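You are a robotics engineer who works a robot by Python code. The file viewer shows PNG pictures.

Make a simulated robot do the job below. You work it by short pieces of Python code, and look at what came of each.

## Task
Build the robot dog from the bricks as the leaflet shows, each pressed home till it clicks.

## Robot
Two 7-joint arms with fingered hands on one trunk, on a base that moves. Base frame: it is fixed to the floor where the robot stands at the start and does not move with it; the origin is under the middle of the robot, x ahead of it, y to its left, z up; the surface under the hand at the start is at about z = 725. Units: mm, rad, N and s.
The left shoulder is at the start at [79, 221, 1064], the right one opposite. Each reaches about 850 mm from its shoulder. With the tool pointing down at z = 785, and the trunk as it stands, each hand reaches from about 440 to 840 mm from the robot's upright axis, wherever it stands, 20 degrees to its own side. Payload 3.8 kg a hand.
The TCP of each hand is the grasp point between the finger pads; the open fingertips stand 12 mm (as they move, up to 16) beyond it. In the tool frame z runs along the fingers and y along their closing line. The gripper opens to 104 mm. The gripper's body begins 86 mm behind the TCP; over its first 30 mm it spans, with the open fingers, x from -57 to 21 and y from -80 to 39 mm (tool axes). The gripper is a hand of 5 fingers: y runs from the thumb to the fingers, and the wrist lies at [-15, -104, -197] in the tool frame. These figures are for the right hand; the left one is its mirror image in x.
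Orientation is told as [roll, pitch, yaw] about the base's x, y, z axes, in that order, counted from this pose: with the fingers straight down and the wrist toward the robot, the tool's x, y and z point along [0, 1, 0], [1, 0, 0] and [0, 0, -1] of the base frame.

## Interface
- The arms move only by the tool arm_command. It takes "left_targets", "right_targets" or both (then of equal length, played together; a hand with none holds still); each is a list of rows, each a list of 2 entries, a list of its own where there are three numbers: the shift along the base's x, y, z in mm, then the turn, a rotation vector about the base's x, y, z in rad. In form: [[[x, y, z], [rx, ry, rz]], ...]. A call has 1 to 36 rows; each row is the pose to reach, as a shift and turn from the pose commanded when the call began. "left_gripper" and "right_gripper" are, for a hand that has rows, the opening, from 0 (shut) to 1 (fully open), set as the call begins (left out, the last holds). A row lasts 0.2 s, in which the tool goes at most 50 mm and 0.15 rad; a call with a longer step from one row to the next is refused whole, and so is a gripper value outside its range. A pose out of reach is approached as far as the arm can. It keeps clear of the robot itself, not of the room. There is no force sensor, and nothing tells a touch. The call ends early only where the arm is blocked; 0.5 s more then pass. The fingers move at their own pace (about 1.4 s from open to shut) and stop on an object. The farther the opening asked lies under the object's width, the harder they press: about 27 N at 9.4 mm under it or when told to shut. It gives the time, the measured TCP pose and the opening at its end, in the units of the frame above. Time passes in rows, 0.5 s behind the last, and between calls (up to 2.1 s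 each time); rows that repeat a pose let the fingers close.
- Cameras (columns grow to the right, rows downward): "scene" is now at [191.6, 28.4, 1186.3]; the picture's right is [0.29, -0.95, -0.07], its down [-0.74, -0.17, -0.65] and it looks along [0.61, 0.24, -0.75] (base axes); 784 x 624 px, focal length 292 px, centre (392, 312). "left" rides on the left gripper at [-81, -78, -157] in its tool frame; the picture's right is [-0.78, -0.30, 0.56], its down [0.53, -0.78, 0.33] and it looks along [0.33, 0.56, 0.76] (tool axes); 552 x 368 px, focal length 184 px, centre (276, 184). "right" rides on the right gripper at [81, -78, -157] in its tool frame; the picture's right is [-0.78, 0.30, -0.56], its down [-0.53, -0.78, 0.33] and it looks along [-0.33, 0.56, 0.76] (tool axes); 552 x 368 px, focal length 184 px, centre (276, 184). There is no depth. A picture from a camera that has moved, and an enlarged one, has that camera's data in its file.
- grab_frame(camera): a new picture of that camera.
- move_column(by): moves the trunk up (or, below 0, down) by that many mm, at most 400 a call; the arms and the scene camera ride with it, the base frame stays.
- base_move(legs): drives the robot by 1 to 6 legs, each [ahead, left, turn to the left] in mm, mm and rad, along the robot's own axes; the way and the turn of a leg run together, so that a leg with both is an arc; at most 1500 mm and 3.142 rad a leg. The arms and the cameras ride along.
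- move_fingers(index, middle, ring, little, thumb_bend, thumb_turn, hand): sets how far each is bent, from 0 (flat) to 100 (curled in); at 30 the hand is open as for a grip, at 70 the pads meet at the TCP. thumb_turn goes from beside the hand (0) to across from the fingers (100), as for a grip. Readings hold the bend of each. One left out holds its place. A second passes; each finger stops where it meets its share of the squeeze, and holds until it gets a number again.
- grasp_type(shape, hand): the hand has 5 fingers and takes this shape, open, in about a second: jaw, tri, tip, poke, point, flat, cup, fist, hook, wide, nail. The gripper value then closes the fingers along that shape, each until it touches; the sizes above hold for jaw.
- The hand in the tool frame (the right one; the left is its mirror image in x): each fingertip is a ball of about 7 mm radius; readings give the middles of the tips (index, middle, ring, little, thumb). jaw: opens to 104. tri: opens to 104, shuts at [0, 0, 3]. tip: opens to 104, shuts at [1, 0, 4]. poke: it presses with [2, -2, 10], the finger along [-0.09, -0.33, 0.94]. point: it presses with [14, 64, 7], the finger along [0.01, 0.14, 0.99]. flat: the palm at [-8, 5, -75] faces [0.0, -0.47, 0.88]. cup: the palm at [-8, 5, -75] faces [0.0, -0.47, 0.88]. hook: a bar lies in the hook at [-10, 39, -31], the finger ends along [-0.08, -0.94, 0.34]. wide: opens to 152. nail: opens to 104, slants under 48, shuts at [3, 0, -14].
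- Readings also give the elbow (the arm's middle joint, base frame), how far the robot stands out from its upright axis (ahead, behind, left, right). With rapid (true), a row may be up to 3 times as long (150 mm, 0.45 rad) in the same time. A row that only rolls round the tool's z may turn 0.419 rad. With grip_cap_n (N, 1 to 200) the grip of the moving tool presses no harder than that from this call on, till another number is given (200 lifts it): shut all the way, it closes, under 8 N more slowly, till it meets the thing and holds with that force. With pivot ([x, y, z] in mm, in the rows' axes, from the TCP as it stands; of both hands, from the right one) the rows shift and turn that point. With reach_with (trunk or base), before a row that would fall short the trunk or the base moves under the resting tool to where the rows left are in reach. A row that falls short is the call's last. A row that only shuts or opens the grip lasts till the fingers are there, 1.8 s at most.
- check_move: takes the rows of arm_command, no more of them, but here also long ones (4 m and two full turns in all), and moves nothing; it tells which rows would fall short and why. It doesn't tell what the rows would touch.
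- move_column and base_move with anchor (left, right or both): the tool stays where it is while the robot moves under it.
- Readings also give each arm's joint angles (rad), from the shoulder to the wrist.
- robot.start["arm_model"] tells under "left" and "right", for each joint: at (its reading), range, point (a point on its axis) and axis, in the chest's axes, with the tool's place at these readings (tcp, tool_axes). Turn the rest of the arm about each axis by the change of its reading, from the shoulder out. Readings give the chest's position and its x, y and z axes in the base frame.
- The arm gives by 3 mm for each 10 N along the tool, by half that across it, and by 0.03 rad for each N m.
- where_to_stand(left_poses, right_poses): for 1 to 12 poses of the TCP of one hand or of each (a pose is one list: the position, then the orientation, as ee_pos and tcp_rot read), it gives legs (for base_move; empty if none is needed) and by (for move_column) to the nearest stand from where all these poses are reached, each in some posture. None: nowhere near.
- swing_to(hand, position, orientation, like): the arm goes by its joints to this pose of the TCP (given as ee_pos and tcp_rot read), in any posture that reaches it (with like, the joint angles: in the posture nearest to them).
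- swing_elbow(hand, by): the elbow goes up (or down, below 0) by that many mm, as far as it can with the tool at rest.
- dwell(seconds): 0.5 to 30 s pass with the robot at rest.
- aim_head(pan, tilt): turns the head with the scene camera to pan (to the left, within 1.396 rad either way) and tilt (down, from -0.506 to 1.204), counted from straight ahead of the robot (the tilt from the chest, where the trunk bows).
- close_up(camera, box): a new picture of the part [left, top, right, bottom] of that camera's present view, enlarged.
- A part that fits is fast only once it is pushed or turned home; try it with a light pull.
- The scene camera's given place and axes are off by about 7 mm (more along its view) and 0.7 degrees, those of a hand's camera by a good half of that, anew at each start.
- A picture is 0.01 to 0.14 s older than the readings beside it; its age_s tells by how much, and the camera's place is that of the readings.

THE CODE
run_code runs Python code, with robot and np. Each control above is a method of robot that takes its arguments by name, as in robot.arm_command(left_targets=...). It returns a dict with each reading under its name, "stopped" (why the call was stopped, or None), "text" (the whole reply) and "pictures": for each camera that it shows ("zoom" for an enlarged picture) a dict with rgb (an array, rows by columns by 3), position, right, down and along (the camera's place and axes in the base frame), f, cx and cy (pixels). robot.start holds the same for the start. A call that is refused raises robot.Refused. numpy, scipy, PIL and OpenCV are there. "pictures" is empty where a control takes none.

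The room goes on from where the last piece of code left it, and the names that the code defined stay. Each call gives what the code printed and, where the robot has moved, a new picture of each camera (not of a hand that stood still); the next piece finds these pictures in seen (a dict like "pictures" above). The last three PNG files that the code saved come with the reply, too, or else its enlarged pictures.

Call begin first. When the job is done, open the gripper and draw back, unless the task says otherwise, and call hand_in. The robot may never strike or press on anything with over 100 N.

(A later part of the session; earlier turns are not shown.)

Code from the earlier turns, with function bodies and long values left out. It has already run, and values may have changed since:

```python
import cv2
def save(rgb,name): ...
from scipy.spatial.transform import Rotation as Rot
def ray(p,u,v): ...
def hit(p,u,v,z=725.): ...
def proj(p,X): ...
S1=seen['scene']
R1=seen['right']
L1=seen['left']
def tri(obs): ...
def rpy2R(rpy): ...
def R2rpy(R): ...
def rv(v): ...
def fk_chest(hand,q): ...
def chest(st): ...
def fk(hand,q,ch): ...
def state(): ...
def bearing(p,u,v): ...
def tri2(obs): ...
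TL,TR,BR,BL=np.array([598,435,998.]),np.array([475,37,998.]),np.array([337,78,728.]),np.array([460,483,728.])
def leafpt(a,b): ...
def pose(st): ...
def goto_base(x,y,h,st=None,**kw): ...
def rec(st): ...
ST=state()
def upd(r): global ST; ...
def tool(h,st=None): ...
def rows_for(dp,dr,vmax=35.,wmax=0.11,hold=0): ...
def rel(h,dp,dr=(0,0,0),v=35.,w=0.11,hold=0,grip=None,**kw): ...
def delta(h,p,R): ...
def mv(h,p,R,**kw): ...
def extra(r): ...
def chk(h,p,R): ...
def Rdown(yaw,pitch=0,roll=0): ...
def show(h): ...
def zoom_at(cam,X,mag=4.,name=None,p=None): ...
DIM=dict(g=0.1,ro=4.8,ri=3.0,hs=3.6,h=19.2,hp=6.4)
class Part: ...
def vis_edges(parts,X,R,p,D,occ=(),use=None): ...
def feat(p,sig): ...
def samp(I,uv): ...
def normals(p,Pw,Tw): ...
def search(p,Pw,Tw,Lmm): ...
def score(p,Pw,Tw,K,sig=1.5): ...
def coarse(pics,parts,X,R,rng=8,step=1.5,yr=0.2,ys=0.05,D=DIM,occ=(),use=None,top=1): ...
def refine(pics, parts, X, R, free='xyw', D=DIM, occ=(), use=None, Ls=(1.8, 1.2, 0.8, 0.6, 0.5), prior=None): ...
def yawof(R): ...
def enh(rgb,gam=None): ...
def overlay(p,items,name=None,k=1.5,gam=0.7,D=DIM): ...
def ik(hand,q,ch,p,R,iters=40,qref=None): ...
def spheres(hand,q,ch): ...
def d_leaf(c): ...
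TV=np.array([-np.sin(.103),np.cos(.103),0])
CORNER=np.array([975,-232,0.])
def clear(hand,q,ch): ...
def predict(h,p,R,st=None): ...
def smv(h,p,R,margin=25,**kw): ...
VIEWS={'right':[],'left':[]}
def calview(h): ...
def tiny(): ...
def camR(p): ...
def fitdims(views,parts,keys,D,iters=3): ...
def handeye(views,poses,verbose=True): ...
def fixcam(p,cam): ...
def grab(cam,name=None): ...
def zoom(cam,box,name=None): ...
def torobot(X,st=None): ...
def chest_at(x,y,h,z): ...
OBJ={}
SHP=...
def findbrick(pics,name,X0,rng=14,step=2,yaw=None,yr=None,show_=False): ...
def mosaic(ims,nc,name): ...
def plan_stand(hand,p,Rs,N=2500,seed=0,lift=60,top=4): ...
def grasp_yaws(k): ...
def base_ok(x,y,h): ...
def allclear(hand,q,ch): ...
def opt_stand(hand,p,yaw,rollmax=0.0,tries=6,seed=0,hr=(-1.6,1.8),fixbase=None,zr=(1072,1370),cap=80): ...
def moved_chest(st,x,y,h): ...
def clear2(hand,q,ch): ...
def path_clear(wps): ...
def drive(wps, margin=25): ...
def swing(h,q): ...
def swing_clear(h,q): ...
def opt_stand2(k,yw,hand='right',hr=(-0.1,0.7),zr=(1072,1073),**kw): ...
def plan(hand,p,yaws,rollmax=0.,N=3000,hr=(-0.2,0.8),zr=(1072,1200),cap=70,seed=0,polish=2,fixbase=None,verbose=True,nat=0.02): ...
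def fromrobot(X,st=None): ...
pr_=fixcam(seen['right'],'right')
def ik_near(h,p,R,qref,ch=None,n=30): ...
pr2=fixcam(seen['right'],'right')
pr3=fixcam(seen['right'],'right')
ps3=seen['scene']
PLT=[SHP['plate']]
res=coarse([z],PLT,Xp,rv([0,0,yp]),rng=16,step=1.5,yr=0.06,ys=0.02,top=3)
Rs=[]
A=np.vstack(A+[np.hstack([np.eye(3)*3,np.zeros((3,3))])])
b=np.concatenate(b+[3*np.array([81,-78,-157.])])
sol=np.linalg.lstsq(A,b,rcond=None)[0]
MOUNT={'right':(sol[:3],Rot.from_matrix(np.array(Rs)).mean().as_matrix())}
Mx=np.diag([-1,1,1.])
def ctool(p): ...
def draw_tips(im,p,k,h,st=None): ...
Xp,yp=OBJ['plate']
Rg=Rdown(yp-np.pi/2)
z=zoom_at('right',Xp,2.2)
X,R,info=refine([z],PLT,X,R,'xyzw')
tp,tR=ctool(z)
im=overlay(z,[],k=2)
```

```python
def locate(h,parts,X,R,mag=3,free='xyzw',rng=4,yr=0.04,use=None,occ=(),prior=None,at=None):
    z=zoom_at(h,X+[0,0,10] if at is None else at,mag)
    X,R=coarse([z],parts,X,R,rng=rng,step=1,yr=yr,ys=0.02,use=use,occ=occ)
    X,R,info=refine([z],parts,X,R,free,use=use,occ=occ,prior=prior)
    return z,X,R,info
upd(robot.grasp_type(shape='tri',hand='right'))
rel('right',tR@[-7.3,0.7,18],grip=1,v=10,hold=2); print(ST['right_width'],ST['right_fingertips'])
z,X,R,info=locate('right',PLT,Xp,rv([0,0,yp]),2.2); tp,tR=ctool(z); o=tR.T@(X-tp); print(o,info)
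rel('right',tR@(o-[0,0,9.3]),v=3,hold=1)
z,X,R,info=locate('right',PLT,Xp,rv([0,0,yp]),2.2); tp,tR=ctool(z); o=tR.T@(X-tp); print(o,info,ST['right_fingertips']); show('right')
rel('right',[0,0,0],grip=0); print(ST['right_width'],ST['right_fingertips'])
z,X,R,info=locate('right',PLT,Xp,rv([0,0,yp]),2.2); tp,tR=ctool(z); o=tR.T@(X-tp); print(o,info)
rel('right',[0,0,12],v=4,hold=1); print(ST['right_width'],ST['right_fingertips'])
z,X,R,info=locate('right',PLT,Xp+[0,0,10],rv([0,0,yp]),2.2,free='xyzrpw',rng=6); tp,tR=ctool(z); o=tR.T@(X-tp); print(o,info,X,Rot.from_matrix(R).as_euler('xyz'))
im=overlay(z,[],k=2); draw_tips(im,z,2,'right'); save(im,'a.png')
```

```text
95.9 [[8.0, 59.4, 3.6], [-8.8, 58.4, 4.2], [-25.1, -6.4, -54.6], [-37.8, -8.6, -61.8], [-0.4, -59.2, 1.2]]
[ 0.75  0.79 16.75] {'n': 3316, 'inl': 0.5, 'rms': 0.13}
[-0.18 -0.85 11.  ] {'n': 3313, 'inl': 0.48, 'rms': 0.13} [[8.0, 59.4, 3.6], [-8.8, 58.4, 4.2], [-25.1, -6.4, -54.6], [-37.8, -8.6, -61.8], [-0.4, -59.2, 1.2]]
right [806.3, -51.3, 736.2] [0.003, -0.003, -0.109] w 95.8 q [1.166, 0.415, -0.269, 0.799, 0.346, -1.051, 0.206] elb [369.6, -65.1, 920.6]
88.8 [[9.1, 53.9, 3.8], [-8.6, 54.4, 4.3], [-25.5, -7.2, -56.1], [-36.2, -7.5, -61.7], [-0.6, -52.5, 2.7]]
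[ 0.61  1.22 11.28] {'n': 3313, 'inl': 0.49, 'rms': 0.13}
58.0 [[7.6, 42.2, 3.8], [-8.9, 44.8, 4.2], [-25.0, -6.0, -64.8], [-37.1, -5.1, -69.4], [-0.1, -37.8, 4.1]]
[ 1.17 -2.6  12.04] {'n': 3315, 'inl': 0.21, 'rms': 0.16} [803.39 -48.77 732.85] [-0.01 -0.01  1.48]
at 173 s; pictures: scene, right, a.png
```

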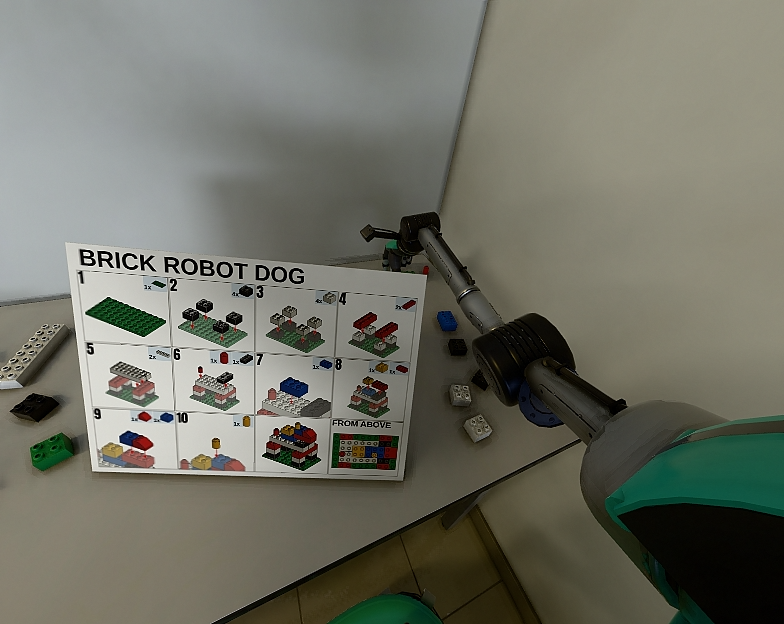

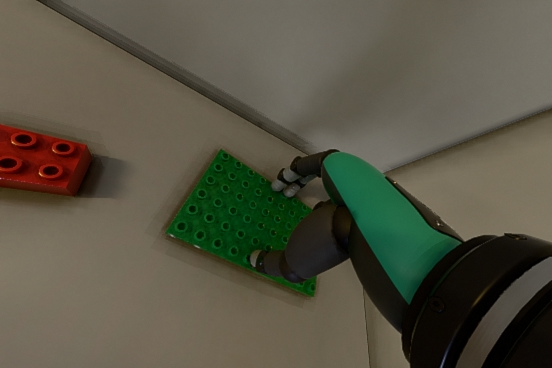

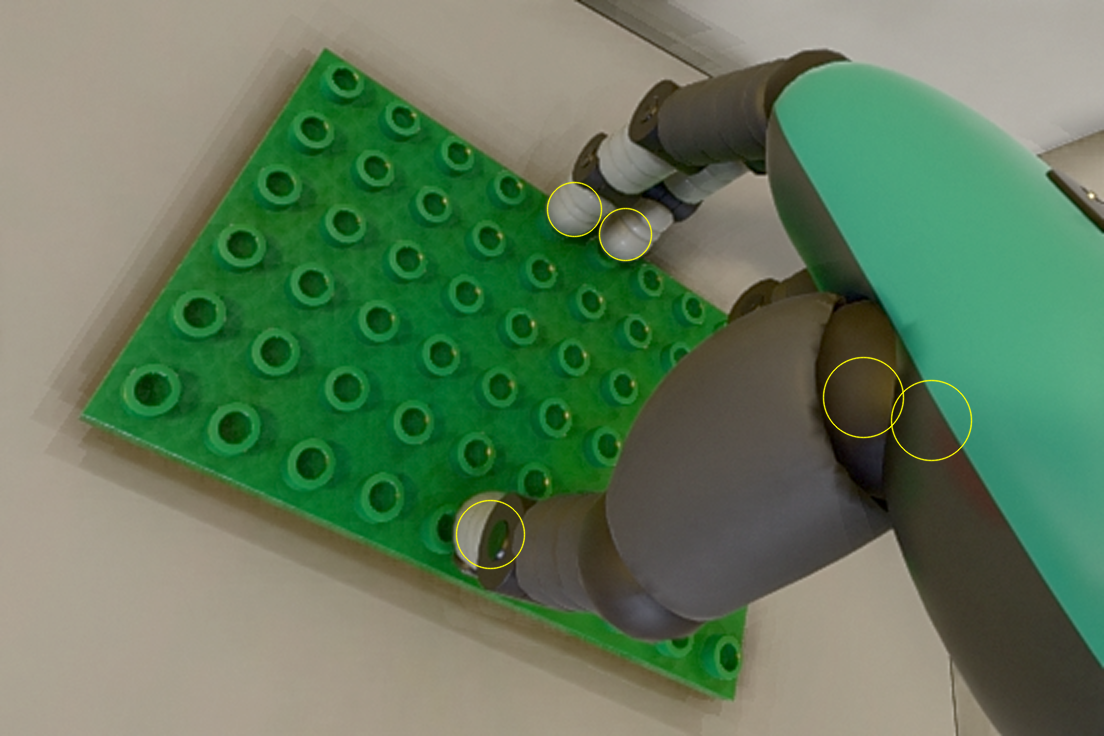

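```python
upd(state()); print(ST['right_width'],ST['right_fingertips']); show('right')
z=zoom_at('right',Xp,2.2)
for zz in [723,727,731]:
    X,R=coarse([z],PLT,np.array([Xp[0],Xp[1],zz]),rv([0,0,yp]),rng=7,step=1,yr=0.04,ys=0.02)
    X,R,info=refine([z],PLT,X,R,'xyzrpw'); tp,tR=ctool(z); print(X,Rot.from_matrix(R).as_euler('xyz'),tR.T@(X-tp),info)
tiny()
```

```text
57.9 [[7.6, 42.2, 3.8], [-8.9, 44.8, 4.2], [-24.5, -5.4, -64.8], [-37.6, -5.6, -70.0], [-0.1, -37.8, 4.1]]
right [806.2, -51.6, 746.1] [0.006, 0.001, -0.108] w 57.9 q [1.171, 0.421, -0.265, 0.826, 0.347, -1.082, 0.208] elb [373.7, -65.0, 924.6]
[806.73 -50.72 725.21] [ 0.02 -0.    1.47] [-0.61  0.73 19.86] {'n': 3315, 'inl': 0.46, 'rms': 0.13}
[806.63 -50.64 725.37] [ 0.02 -0.    1.47] [-0.54  0.63 19.7 ] {'n': 3316, 'inl': 0.46, 'rms': 0.12}
[804.63 -48.86 729.8 ] [-0.01 -0.    1.47] [ 1.02 -1.56 15.27] {'n': 3315, 'inl': 0.2, 'rms': 0.17}
at 173 s; pictures: scene, t.png
```

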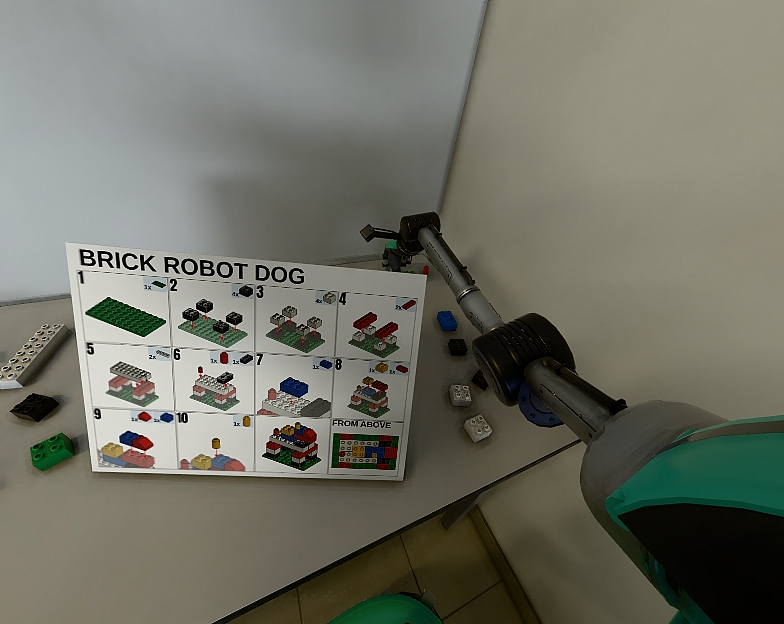

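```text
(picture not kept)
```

```python
rel('right',[0,0,-2],hold=1)
rel('right',[0,0,0],grip=0.75)
rel('right',[0,0,25],v=10)
z,X,R,info=locate('right',PLT,Xp,rv([0,0,yp]),2.2,rng=7); print(X,yawof(R),info)
OBJ['plate']=(np.array([X[0],X[1],724.]),yawof(R))
smv('right',[770,-75,810],Rdown(-0.2)); rel('right',[0,0,0],grip=0.55); show('right')
b=pose(ST); w=(b[0]-215,b[1]-55,b[2]); print(path_clear([w]))
drive([w]); show('right')
z=zoom_at('right',OBJ['blkR'][0]+[0,0,10],3)
X,R,info=findbrick([z],'blkR',OBJ['blkR'][0],rng=14,yaw=OBJ['blkR'][1],yr=0.15); print(X,yawof(R),info)
overlay(z,[([SHP['blkR']],X,R)],'a.png',k=1.5,gam=0.5);
```

```text
[806.82 -50.   723.03] 1.4710162408510754 {'n': 3329, 'inl': 0.52, 'rms': 0.13}
right [769.6, -76.1, 809.5] [-0.005, -0.002, -0.193] w 56.1 q [1.063, 0.527, -0.206, 1.185, 0.34, -1.34, 0.323] elb [354.1, -100.8, 906.1]
{'rleaf': (42, 'cam'), 'rtable': (43, 'fing'), 'base': (77, ''), 'rside': (82, 'palm')}
base [-206.6   152.6     0.18] {'rleaf': (42, 'cam'), 'rtable': (43, 'fing'), 'base': (77, ''), 'rside': (82, 'palm')}
right [555.8, -131.0, 810.2] [-0.006, 0.001, -0.193] w 56.1 q [1.063, 0.527, -0.206, 1.185, 0.34, -1.34, 0.323] elb [138.6, -155.0, 908.1]
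[ 550.86 -123.56  724.  ] -0.19957330442888424 {'n': 366, 'inl': 0.76, 'rms': 0.16}
at 180 s; pictures: scene, right, left, a.png
```

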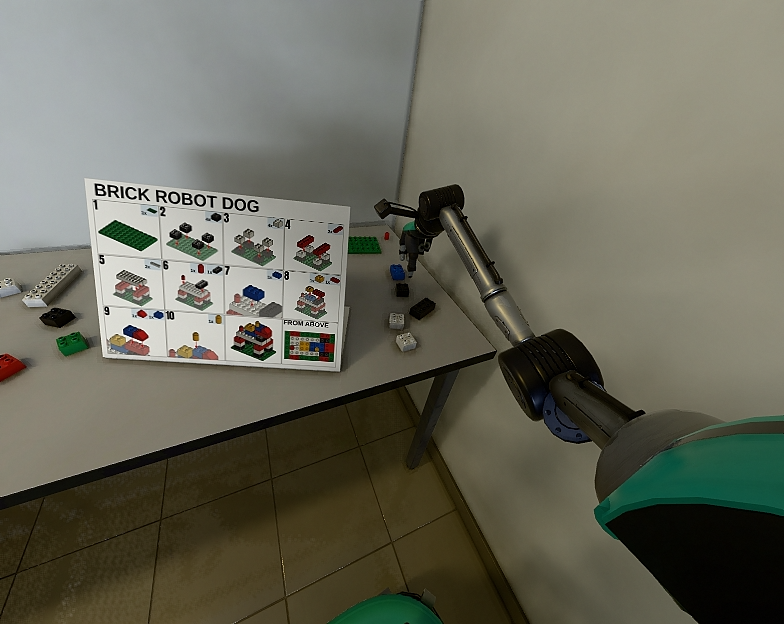

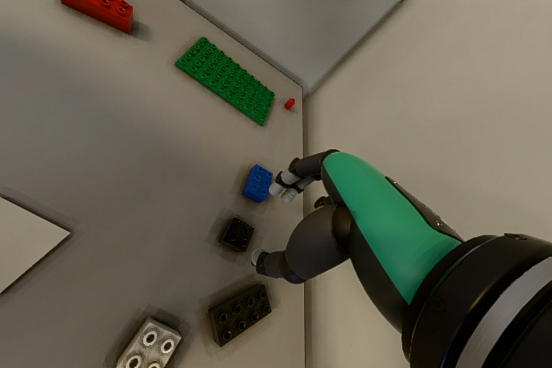

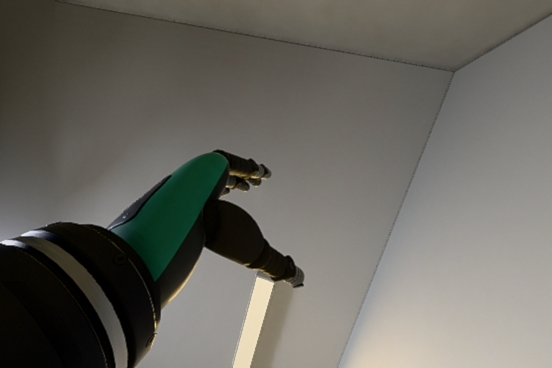

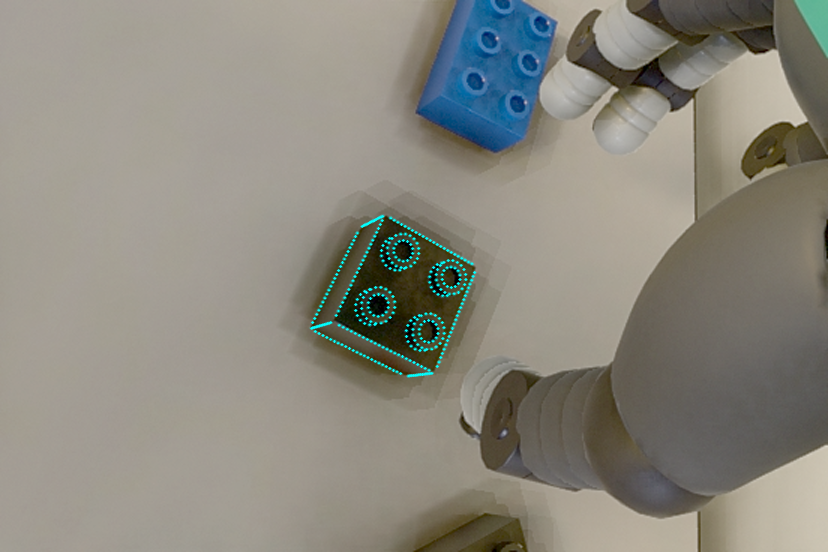

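```python
def intool(z,X,R):
    tp,tR=ctool(z); return tR.T@(X-tp), tR.T@R
def wrap(a,per=2*np.pi): return (a+per/2)%per-per/2
GZ=16.5
def approach(h,name,X,R,tyaw,gz=GZ,goff=(0,0),roll=0.,opening=0.46,hover=35,mag=3.5,margin=15):
    q=[SHP[name]]; rnd=q[0].kind=='round'; off=tyaw-yawof(R); off=round(off/(np.pi/2))*np.pi/2
    def goal(X,R,up):
        Rg=Rdown(tyaw if rnd else yawof(R)+off,0,roll); c=X+R@[goff[0],goff[1],0]+[0,0,gz-3.5]
        return c-Rg@[0,0,3.5]+[0,0,up],Rg
    p,Rg=goal(X,R,hover); rel(h,[0,0,0],grip=opening); smv(h,p+[0,-1.6,1.5],Rg,margin=margin)
    for up in (14,0,0):
        tp0,tR0=tool(h)
        z,X,R,info=locate(h,q,X,R,mag,free='xyz' if rnd else 'xyzw',rng=4,yr=0 if rnd else 0.04,prior=dict(z=0.15))
        tp,tR=ctool(z); p,Rg=goal(X,R,up); dp=p-tp; dr=Rot.from_matrix(Rg@tR.T).as_rotvec()
        print(' approach',X,round(yawof(R),3),info,dp,dr)
        if np.linalg.norm(dp)>0.9 or np.linalg.norm(dr)>0.015: rel(h,dp,dr,v=8,hold=1)
    return X,R
def inhand(h,name,t,Rt,mag=4,rng=3,yr=0.06,n=1):
    q=[SHP[name]]; p=grab(h); tp,tR=ctool(p); X=tp+tR@t; R=tR@Rt; rnd=q[0].kind=='round'
    z=zoom_at(h,X+[0,0,10],mag,p=p); tp,tR=ctool(z); X=tp+tR@t; R=tR@Rt
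    X,R=coarse([z],q,X,R,rng=rng,step=0.75,yr=0 if rnd else yr,ys=0.03)
    X,R,info=refine([z],q,X,R,'xyzrp' if rnd else 'xyzrpw',prior=dict(z=0.4,r=0.01,p=0.01))
    t,Rt=intool(z,X,R); e=Rot.from_matrix(R).as_euler('xyz')
    print(' in hand',t,'tilt/yaw world',np.round(e*1000),info,'w',ST[h+'_width'],ST[h+'_fingertips'][0],ST[h+'_fingertips'][1],ST[h+'_fingertips'][4])
    return z,X,R,t,Rt
HELD={}
def close_lift(h,name,X,R,lift=30,cap=200):
    p=grab(h); t,Rt=intool(p,X,R)
    rel(h,[0,0,0],grip=0,grip_cap_n=cap); upd(robot.dwell(seconds=0.5))
    z0,X0,R0_,t,Rt=inhand(h,name,t,Rt)
    rel(h,[0,0,lift],v=8,hold=1)
    z,X,R,t,Rt=inhand(h,name,t,Rt)
    HELD[h]=(name,t,Rt)
    im0=overlay(z0,[([SHP[name]],X0,R0_)],k=1,gam=0.6); im=overlay(z,[([SHP[name]],X,R)],k=1,gam=0.6)
    save(np.hstack([im0,im]),'a.png')
X,R=approach('right','blkR',X,R,-0.2)
close_lift('right','blkR',X,R)
```

```text
approach [ 551.36 -124.14  723.98] -0.202 {'n': 366, 'inl': 0.61, 'rms': 0.15} [ -1.59   0.26 -19.97] [-0.  0. -0.]
 approach [ 549.65 -124.13  723.95] -0.204 {'n': 366, 'inl': 0.64, 'rms': 0.15} [  0.57  -0.05 -14.85] [ 0.01 -0.   -0.  ]
 approach [ 551.47 -124.41  723.93] -0.205 {'n': 366, 'inl': 0.61, 'rms': 0.14} [-0.48  0.25  0.4 ] [-0.   -0.01 -0.  ]
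 in hand [ 0.14  0.51 16.24] tilt/yaw world [   1.    2. -234.] {'n': 368, 'inl': 0.62, 'rms': 0.15} w 23.9 [7.8, 21.1, 4.1] [-7.9, 19.8, 4.4] [1.0, -19.4, 3.2]
 in hand [ 0.22  0.43 16.38] tilt/yaw world [   4.    7. -236.] {'n': 368, 'inl': 0.6, 'rms': 0.15} w 24.2 [7.8, 21.1, 4.1] [-7.9, 19.8, 4.4] [1.0, -19.4, 3.2]
at 187 s; pictures: scene, right, a.png
```

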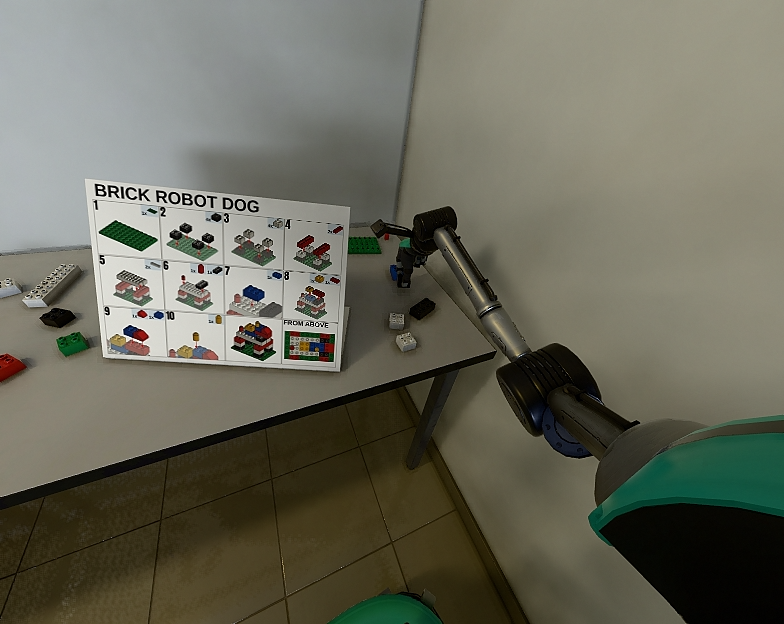

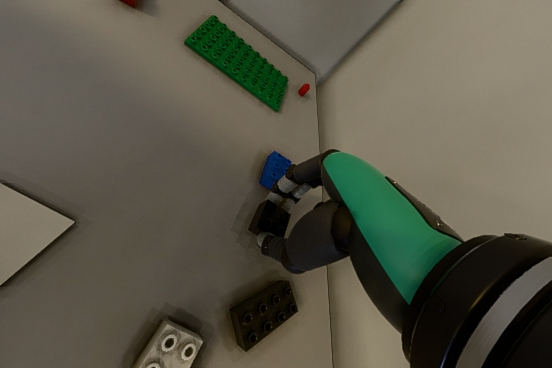

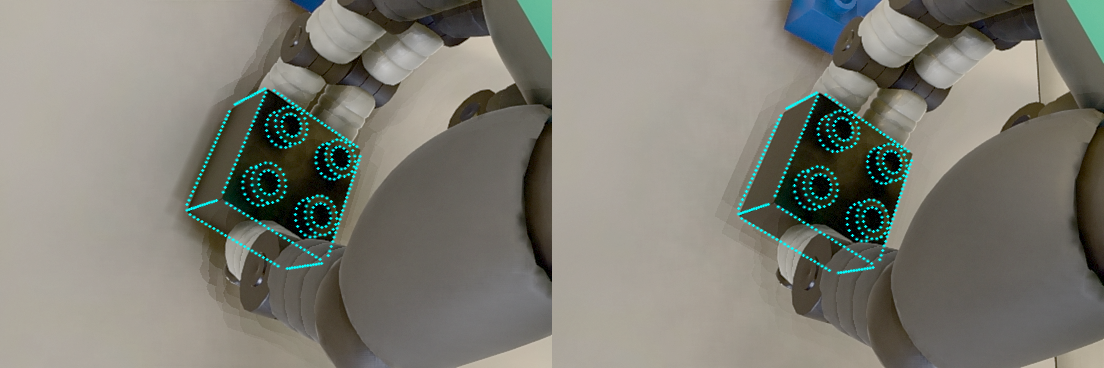

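```python
def handmask(z,h,st=None):
    st=st or ST; tp,tR=ctool(z); H,W=z['rgb'].shape[:2]; k=z['f']/184.; m=np.zeros((H,W),np.uint8); sx=1 if h=='right' else -1
    def px(u,v): return np.array([z['cx']+sx*(u-276)*k,z['cy']+(v-184)*k])
    tips=[proj(z,tp+tR@t)[0] for t in st[h+'_fingertips']]
    def cap(a,ra,b,rb):
        for t in np.linspace(0,1,10): cv2.circle(m,tuple(int(x) for x in a+(b-a)*t),int((ra+(rb-ra)*t)*k),1,-1)
    T=tips[4]; T2=T+np.array([sx*9,9])*k; T3=0.5*(T+np.array([sx*30,12])*k)+0.5*px(298,256)
    cap(T+np.array([0,3])*k,8,T2,13); cap(T2,13,T3,17); cap(T3,17,px(320,238),33)
    if st[h+'_shape'] in('tri','jaw','wide'):
        a=tips[1]+np.array([sx*7,-9])*k; cap(a,6,px(315,182),9)
    a=tips[0]+np.array([sx*6,-12])*k; cap(a,7,px(300,166),12); cap(px(300,166),12,px(330,160),11)
    cv2.fillPoly(m,[np.array([px(*p) for p in [(320,160),(335,148),(400,176),(552,236),(552,368),(400,368),(400,330),(350,260),(318,205)]]).astype(np.int32)],1)
    z['mask']=m>0; return z
_zoom_at=zoom_at
def zoom_at(cam,X,mag=4.,name=None,p=None):
    z=_zoom_at(cam,X,mag,name,p)
    return handmask(z,cam) if cam!='scene' else z
BUILD=[SHP['plate']]           # parts in the plate's frame
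BP=[OBJ['plate'][0].copy(),rv([0,0,OBJ['plate'][1]])]
def target(lx,ly,level): return np.array([lx,ly,DIM['hp']+19.2*(level-1)])
def look_build(z,occ=(),rng=3,yr=0.02,upd_=True,use=None):
    X,R=BP; R=rv([0,0,yawof(R)]); X=np.array([X[0],X[1],723.7])
    X,R=coarse([z],BUILD,X,R,rng=rng,step=1,yr=yr,ys=0.02,occ=occ,use=use)
    X,R,info=refine([z],BUILD,X,R,'xyzrpw',occ=occ,use=use,prior=dict(r=0.0005,p=0.0005),Ls=(1.5,1.0,0.7,0.5))
    if upd_: BP[0],BP[1]=X,R
    return X,R,info
def measure(h,tg,tyaw,mag=3.3,rng=2,quiet=False,hrng=1.5):
    name,t,Rt=HELD[h]; q=[SHP[name]]; rnd=q[0].kind=='round'
    p=grab(h); tp,tR=ctool(p); z=zoom_at(h,tp+tR@(t+[4,0,0]),mag,p=p); tp,tR=ctool(z)
    Xb,Rb=coarse([z],q,tp+tR@t,tR@Rt,rng=hrng,step=0.75,yr=0 if rnd else 0.03,ys=0.03)
    Xb,Rb,ib=refine([z],q,Xb,Rb,'xyzrp' if rnd else 'xyzrpw',prior=dict(z=0.4,r=0.01,p=0.01),Ls=(1.5,1.0,0.7,0.5))
    HELD[h]=(name,*intool(z,Xb,Rb))
    X,R,it=look_build(z,[(q,Xb,Rb)],rng=rng)
    e=R.T@(Xb-X)-tg; Rrel=R.T@Rb; per=np.pi/2 if q[0].nx==q[0].ny and q[0].kind=='box' else (np.pi if q[0].kind=='box' else 2*np.pi)
    ey=0 if rnd else wrap(yawof(Rrel)-tyaw,per); up=Rrel[:,2]; er=np.array([-up[1],up[0],ey])
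    if not quiet: print(' err',e,'rot mrad',np.round(er*1000),'inl',ib['inl'],it['inl'],it['n'],'hand',HELD[h][1],'build',X[:2],round(yawof(R),3))
    return dict(z=z,e=e,er=er,X=X,R=R,Xb=Xb,Rb=Rb,q=q,tp=tp,ib=ib,it=it)
def correct(h,m,height,rot=True,v=8,gain=1.):
    dr=-m['R']@m['er']*rot; d=m['R']@(np.array([0,0,height])-m['e'])*gain
    dp=d+(rv(dr)-np.eye(3))@(m['tp']-m['Xb'])
    rel(h,dp,dr,v=v,hold=1)
def showm(m,name=None,k=1.5):
    im=overlay(m['z'],[(m['q'],m['Xb'],m['Rb']),(BUILD,m['X'],m['R'])],k=k,gam=0.6)
    if name: save(im,name)
    return im
def pose_for(h,tg,tyaw,up,near_yaw):
    name,t,Rt=HELD[h]; q=SHP[name]; X,R=BP; R=rv([0,0,yawof(R)]); per=np.pi/2 if q.nx==q.ny and q.kind=='box' else (np.pi if q.kind=='box' else 2*np.pi)
    if q.kind=='round':
        tR=tool(h)[1]; Rb=tR@Rt; u=Rb[:,2]; Rg=rv([u[1],-u[0],0])@tR; Rg=rv([0,0,near_yaw-R2rpy(Rg)[2]])@Rg
    else:
        c=[R@rv([0,0,tyaw+k*per])@Rt.T for k in range(4)]; Rg=min(c,key=lambda a:abs(wrap(R2rpy(a)[2]-near_yaw)))
    return X+R@(tg+[0,0,up])-Rg@t+[0,-1.6,1.5],Rg
rel('right',[0,0,35])
drive([(5,200,0.18)])
TG=target(-48,32,1)
p_,Rg=pose_for('right',TG,0,25,-0.1); smv('right',p_,Rg); show('right')
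m=measure('right',TG,0,rng=5); correct('right',m,12)
m=measure('right',TG,0); correct('right',m,6.5)
m=measure('right',TG,0); showm(m,'a.png',2);
```

```text
base [  5.   200.5    0.18] {'rleaf': (37, 'cam'), 'rtable': (40, 'fing'), 'base': (75, ''), 'rside': (87, 'elbow')}
right [770.2, -96.0, 771.5] [0.001, 0.003, -0.06] w 24.1 q [1.023, 0.541, -0.175, 1.101, 0.445, -1.218, 0.136] elb [344.2, -114.9, 902.6]
 err [ 0.02  0.62 24.7 ] rot mrad [ 4. -3. 17.] inl 0.63 0.71 1400 hand [ 0.32  0.4  16.47] build [806.93 -51.29] 1.473
 err [-0.13 -0.03 11.78] rot mrad [-2.  1. -1.] inl 0.67 0.7 1233 hand [ 0.27  0.39 16.53] build [808.98 -50.9 ] 1.472
 err [-0.03  0.34  6.28] rot mrad [ 4.  2. -3.] inl 0.67 0.7 1146 hand [ 0.16  0.36 16.63] build [807.95 -51.18] 1.472
at 192 s; pictures: scene, right, left, a.png
```

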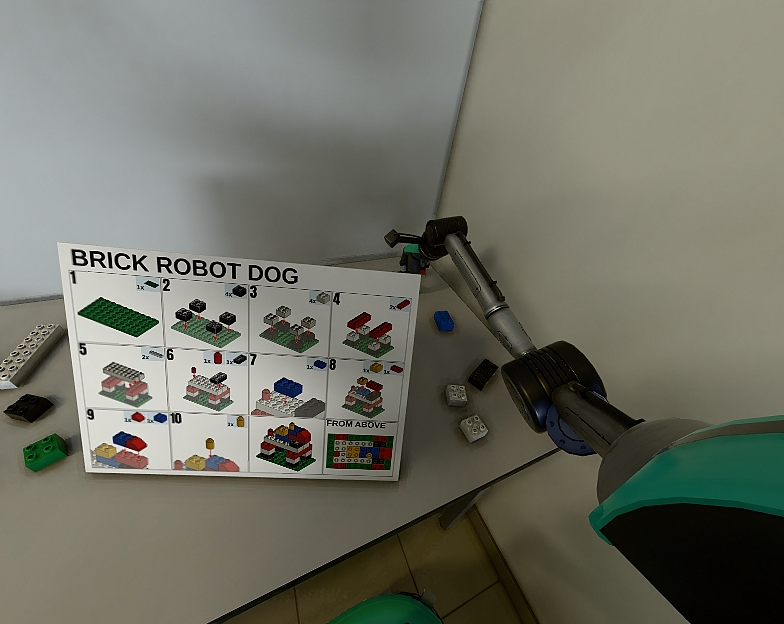

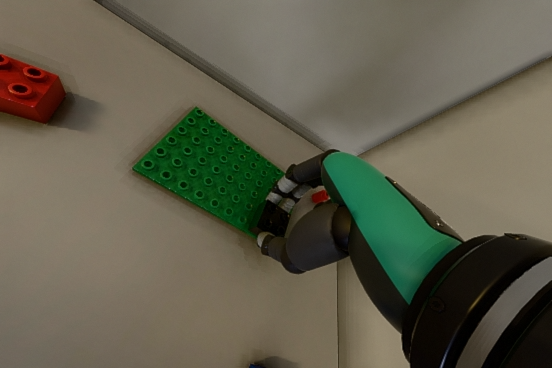

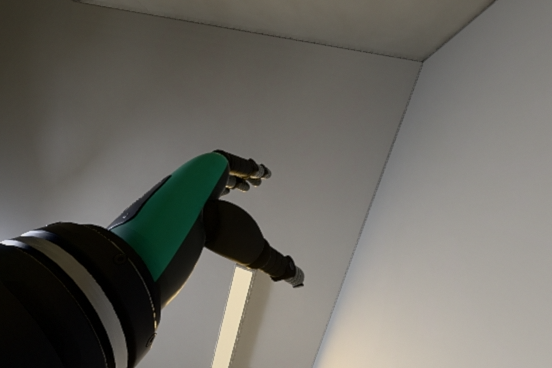

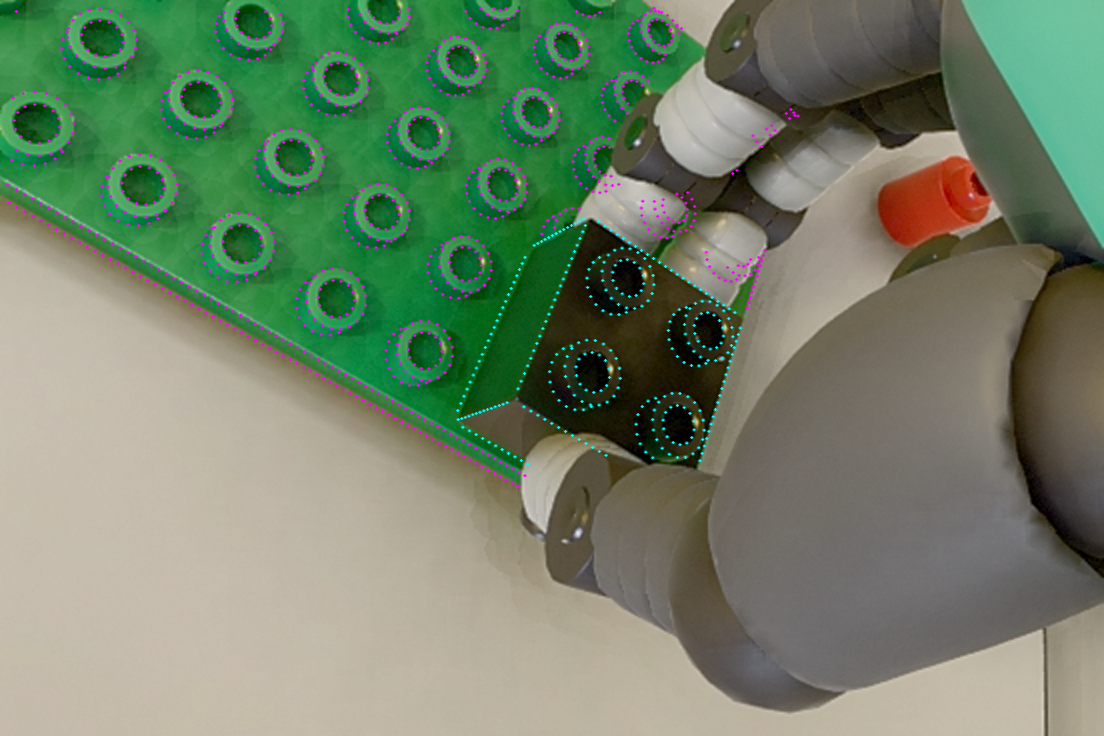

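```python
cum=0
for k in range(7):
    d=m['R']@np.array([-m['e'][0],-m['e'][1],0]) if k==0 else np.zeros(3)
    rel('right',d+[0,0,-2],hold=1); cum+=2
    print('cmd height',6.28-cum,end=''); m=measure('right',TG,0)
    if m['e'][2]<0.3 and k>3: break
showm(m,'a.png',2); print(ST['right_fingertips'],ST['right_width'])
```

```text
cmd height 4.28 err [-0.31  0.06  4.86] rot mrad [6. 4. 5.] inl 0.7 0.7 1139 hand [-0.31  0.35 16.74] build [808.13 -50.81] 1.473
cmd height 2.2800000000000002 err [-1.   -0.39  3.94] rot mrad [ 5.  7. 15.] inl 0.73 0.69 1124 hand [-0.96  0.56 16.92] build [806.66 -50.56] 1.473
cmd height 0.28000000000000025 err [-0.52 -0.26  2.7 ] rot mrad [4. 9. 3.] inl 0.77 0.7 1103 hand [-1.19  0.68 17.11] build [808.14 -51.09] 1.479
cmd height -1.7199999999999998 err [-0.77 -0.4   2.25] rot mrad [2. 8. 2.] inl 0.77 0.7 1103 hand [-1.25  0.81 17.25] build [808.2  -51.14] 1.479
cmd height -3.7199999999999998 err [-0.82 -0.58  1.64] rot mrad [ 2. 10.  1.] inl 0.78 0.69 1107 hand [-1.37  0.77 17.42] build [808.64 -50.21] 1.478
cmd height -5.72 err [-0.92 -0.63 -0.79] rot mrad [ 3. 11.  0.] inl 0.78 0.7 1068 hand [-1.39  0.72 17.51] build [808.57 -50.05] 1.478
[[9.0, 19.6, 3.6], [-7.8, 19.8, 4.2], [-24.4, -4.1, -65.0], [-36.9, -5.5, -71.1], [0.1, -19.9, 2.3]] 23.9
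at 195 s; pictures: scene, right, a.png
```

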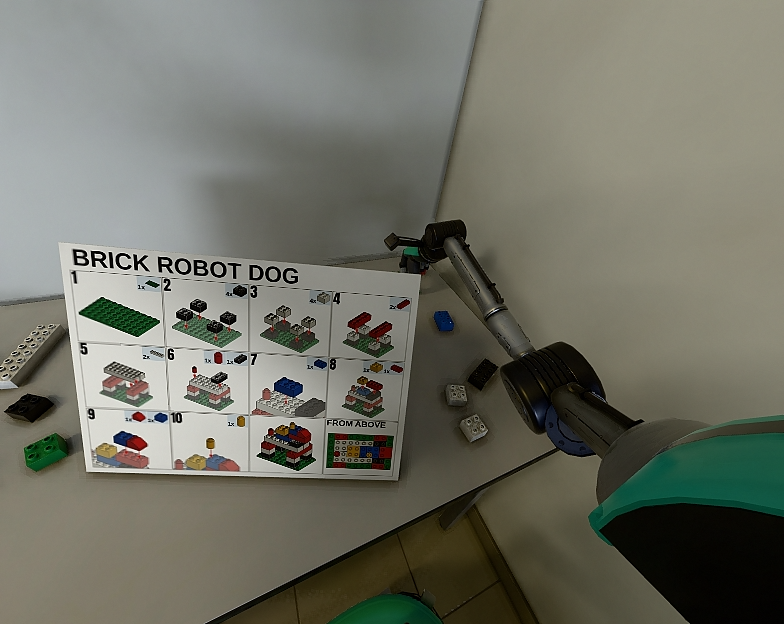

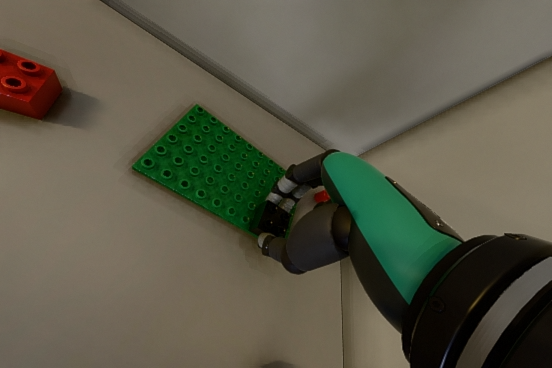

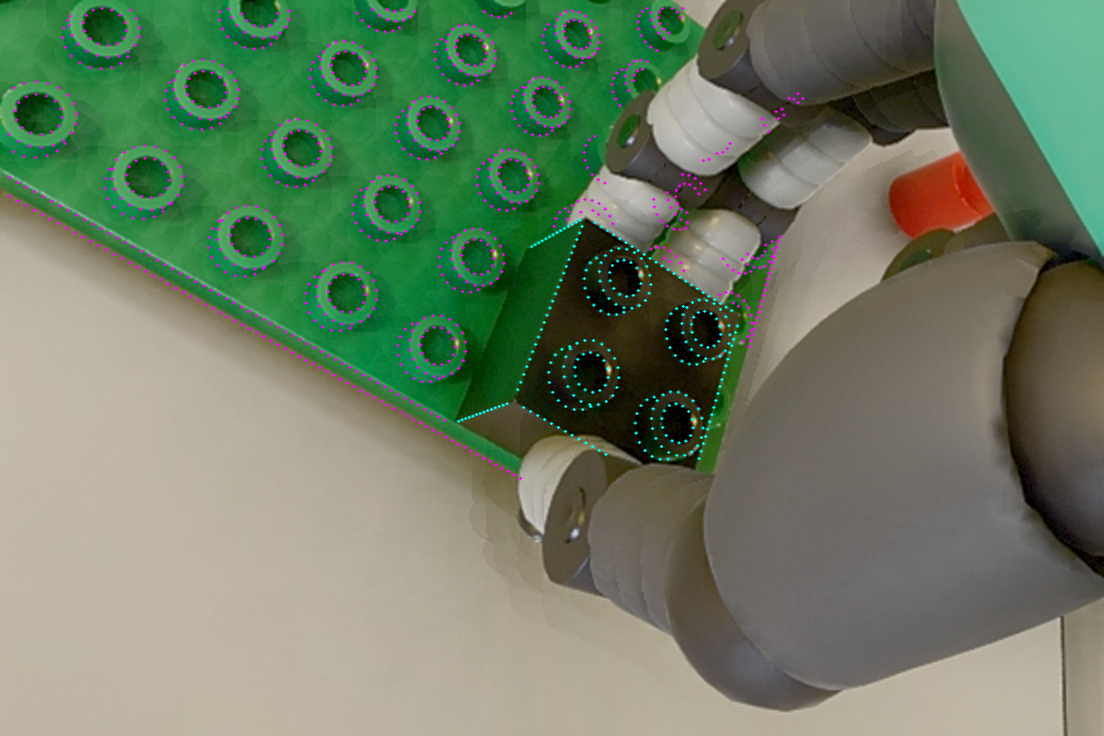

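```python
rel('right',[0,0,6],v=3,hold=1); m=measure('right',TG,0)
rel('right',[0,0,12],v=3,hold=2)
ASM=[SHP['plate'],Part(2,2,off=TG)]
name,t,Rt=HELD['right']
p=grab('right'); tp,tR=ctool(p); z=zoom_at('right',tp+tR@[25,10,20],2.5,p=p); tp,tR=ctool(z)
R=m['R']; X=tp+tR@t-R@TG
X,R=coarse([z],ASM,X,R,rng=2,step=1,yr=0.02,ys=0.02); X,R,info=refine([z],ASM,X,R,'xyzrpw',Ls=(2.5,1.8,1.2,.8,.5,.5)); print(X,Rot.from_matrix(R).as_euler('xyz'),info,tR.T@(X+R@TG-tp))
overlay(z,[(ASM,X,R)],'a.png',k=2,gam=0.6); show('right')
```

```text
err [-0.68 -0.25 -0.37] rot mrad [11. 11. -1.] inl 0.73 0.7 1069 hand [-0.89  0.53 17.64] build [808.99 -49.28] 1.471
[807.95 -51.91 735.04] [0.01 0.02 1.46] {'n': 2473, 'inl': 0.69, 'rms': 0.12} [-0.36  0.07 17.06]
right [772.1, -96.6, 761.3] [-0.001, 0.001, -0.077] w 24.0 q [1.014, 0.531, -0.178, 1.08, 0.424, -1.189, 0.154] elb [342.3, -110.5, 900.6]
at 197 s; pictures: scene, right, a.png
```

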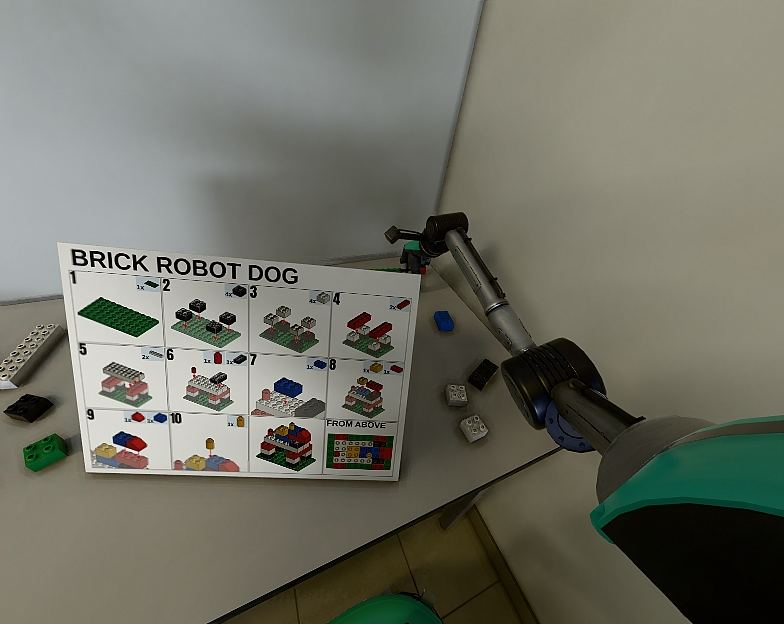

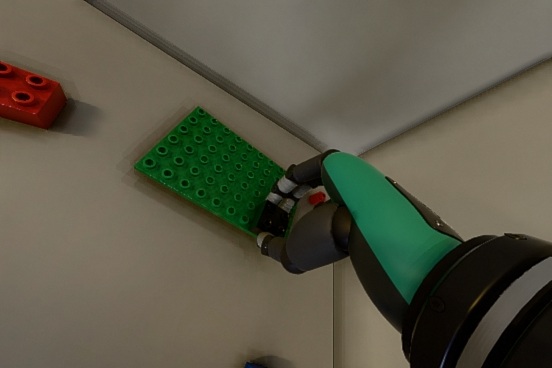

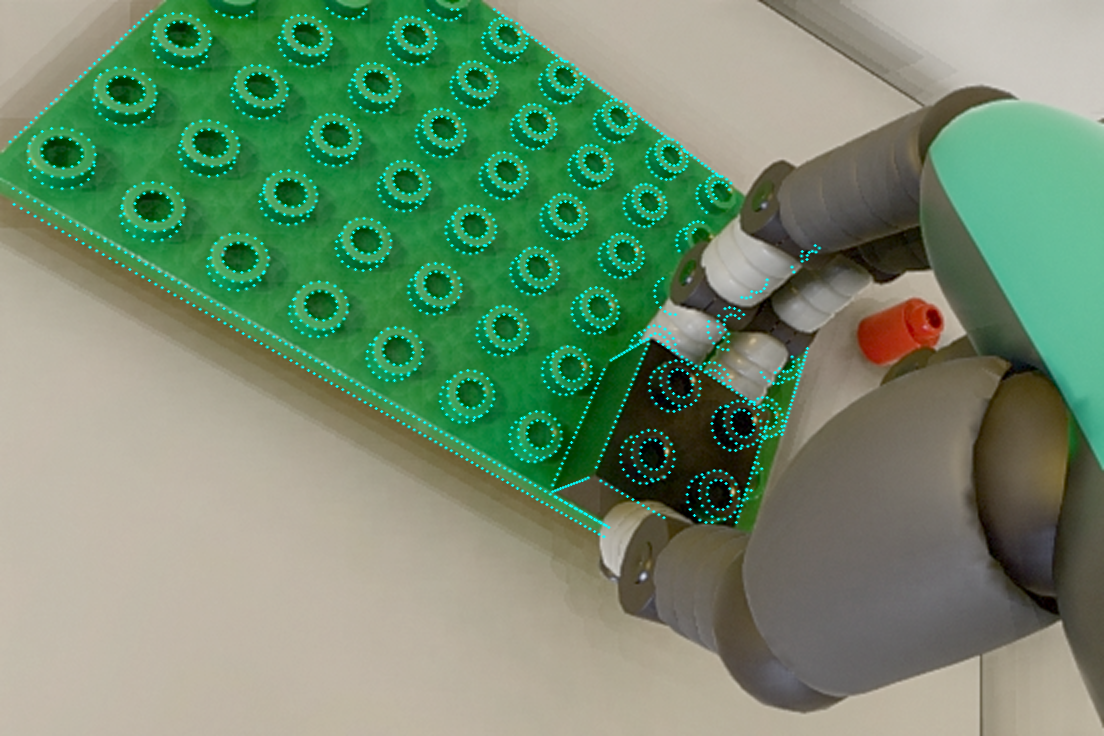

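```python
AH=intool(z,X,R)
def asm_check(name=None):
    global AH
    p=grab('right'); tp,tR=ctool(p); z=zoom_at('right',tp+tR@[25,10,20],2.5,p=p); tp,tR=ctool(z)
    X,R=coarse([z],ASM,tp+tR@AH[0],tR@AH[1],rng=2,step=1,yr=0.02,ys=0.02); X,R,info=refine([z],ASM,X,R,'xyzrpw',Ls=(2.5,1.8,1.2,.8,.5,.5))
    print(X,np.round(Rot.from_matrix(R).as_euler('xyz'),3),info,tR.T@(X+R@TG-tp)); AH=intool(z,X,R)
    if name: overlay(z,[(ASM,X,R)],name,k=1,gam=0.6)
    return X,R
asm_check()
upd(robot.dwell(seconds=20)); asm_check()
rel('right',[0,0,6],v=6); rel('right',[25,0,0],v=25); rel('right',[-25,0,0],v=25); asm_check()
tiny()
```

```text
[807.95 -51.91 735.03] [0.01 0.02 1.46] {'n': 2473, 'inl': 0.69, 'rms': 0.12} [-0.36  0.08 17.09]
[807.14 -52.37 734.41] [0.01 0.01 1.46] {'n': 2494, 'inl': 0.68, 'rms': 0.12} [-0.95 -0.57 17.08]
[806.9  -51.7  739.58] [0.01 0.02 1.46] {'n': 2494, 'inl': 0.68, 'rms': 0.12} [-1.03 -0.57 17.06]
at 220 s; pictures: scene, right, t.png
```

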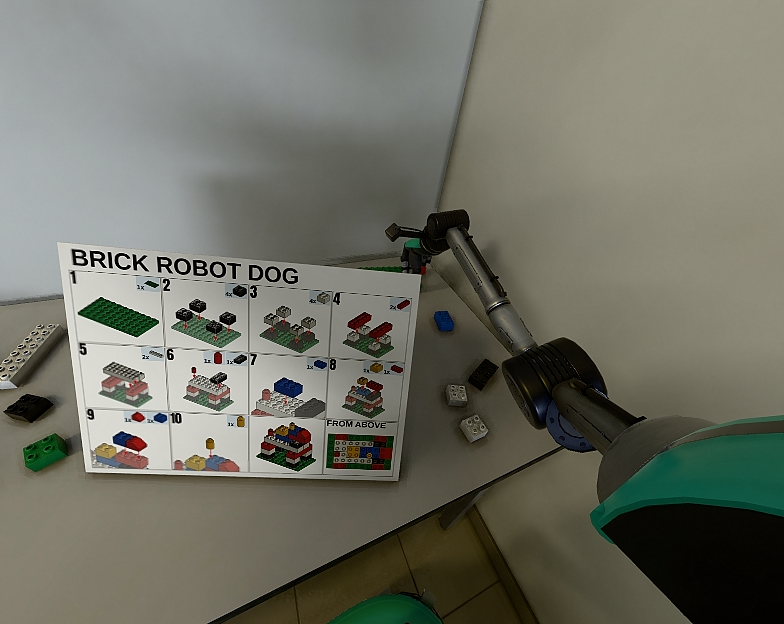

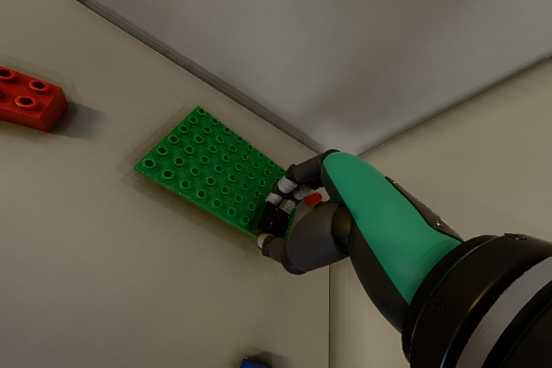

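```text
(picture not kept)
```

```python
smv('right',[750,-125,825],Rdown(-0.15),v=20)
w=(-330,205,0.18); print(path_clear([w])); drive([w]); show('right')
print(predict('right',[235,-110,825],Rdown(-0.15)))
smv('right',[235,-100,825],Rdown(-0.15),v=25); show('right'); asm_check(); tiny()
print(path_clear([(-400,1000,0.18)]))
```

```text
{'rleaf': (30, 'cam'), 'rtable': (58, 'fing'), 'rside': (70, 'palm'), 'base': (76, '')}
base [-326.8   204.      0.18] {'rleaf': (31, 'cam'), 'rtable': (58, 'fing'), 'rside': (70, 'palm'), 'base': (76, '')}
right [418.1, -117.1, 825.6] [-0.003, -0.001, -0.142] w 23.5 q [1.007, 0.609, -0.122, 1.257, 0.433, -1.374, 0.213] elb [4.3, -125.1, 907.3]
(array([ 0.28,  0.71,  0.3 ,  2.11,  0.56, -1.6 ,  0.41]), np.float64(1.0357932083675858e-05), {'leaf': (119, 'cam'), 'back': (506, 'fing'), 'side': (88, 'elbow'), 'table': (208, 'cam')})
right [234.8, -99.4, 824.5] [-0.003, -0.001, -0.156] w 23.5 q [0.302, 0.693, 0.264, 2.122, 0.524, -1.625, 0.424] elb [-134.5, -178.9, 843.2]
[272.72 -58.48 799.06] [0.01 0.02 1.4 ] {'n': 2498, 'inl': 0.68, 'rms': 0.11} [-1.12 -0.59 17.02]
{'rtable': (60, 'fing'), 'rside': (91, 'elbow'), 'rleaf': (106, 'fing'), 'laisle': (126, 'elbow')}
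at 226 s; pictures: scene, right, left, t.png
```

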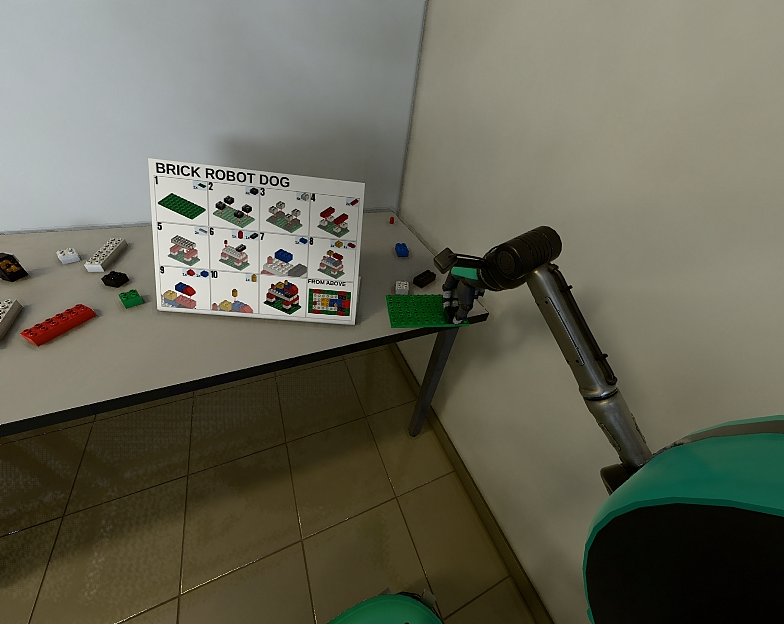

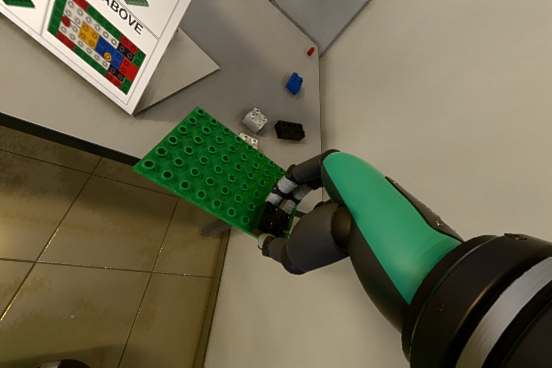

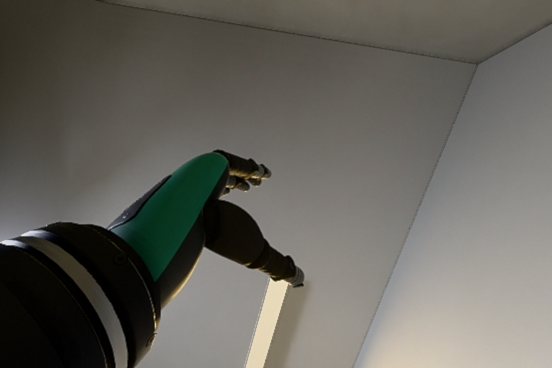

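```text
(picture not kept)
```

```python
WORK=(-190,1100,0.103)
drive([(-400,1080,0.103),WORK]); asm_check()
Rg=Rdown(0.0)
Rpl=Rg@AH[1]; tgt=np.array([430,1020,724.]); p_=tgt-Rg@AH[0]+[0,-1.6,1.5]
smv('right',p_+[0,0,40],Rg,v=25); X,R=asm_check()
up=R[:,2]; rel('right',[0,0,-(X[2]-724)+8],[up[1],-up[0],0],v=8,hold=1); X,R=asm_check()
rel('right',[0,0,-(X[2]-723.3)-0.5],v=3,hold=1); X,R=asm_check()
rel('right',[0,0,0],grip=0.46); rel('right',[0,0,40],v=10)
BUILD=[SHP['plate'],Part(2,2,off=TG,name='blk')]; BP[0],BP[1]=X,rv([0,0,yawof(R)]); HELD.pop('right',None)
z=zoom_at('right',BP[0],2.2); X,R,info=look_build(z); print(X,yawof(R),info); overlay(z,[(BUILD,X,R)],'a.png',k=1.5,gam=0.6)
upd(robot.aim_head(pan=-0.2,tilt=0.55)); show('right')
```

```text
base [-188.6  1101.3     0.11] {'rtable': (56, 'fing'), 'rside': (91, 'elbow'), 'rleaf': (103, 'fing'), 'laisle': (127, 'elbow')}
[390.33 798.32 798.6 ] [0.   0.01 1.34] {'n': 2486, 'inl': 0.68, 'rms': 0.11} [-0.17 -0.87 17.11]
[ 434.07 1019.16  763.51] [-0.    0.04  1.51] {'n': 2486, 'inl': 0.69, 'rms': 0.12} [-0.21 -0.62 17.3 ]
[ 432.63 1020.26  731.9 ] [ 0.   -0.    1.52] {'n': 2483, 'inl': 0.68, 'rms': 0.12} [-0.03 -0.69 17.26]
[ 432.4  1018.46  724.34] [0.   0.   1.54] {'n': 2489, 'inl': 0.69, 'rms': 0.12} [-0.44 -0.68 17.25]
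[ 431.97 1019.73  724.31] 1.538752493336042 {'n': 3317, 'inl': 0.62, 'rms': 0.12}
right [398.3, 971.6, 790.1] [0.029, 0.001, -0.004] w 48.0 q [0.649, 0.436, -0.328, 1.969, 0.279, -1.6, 0.557] elb [54.8, 793.3, 826.3]
at 242 s; pictures: scene, right, left, a.png
```

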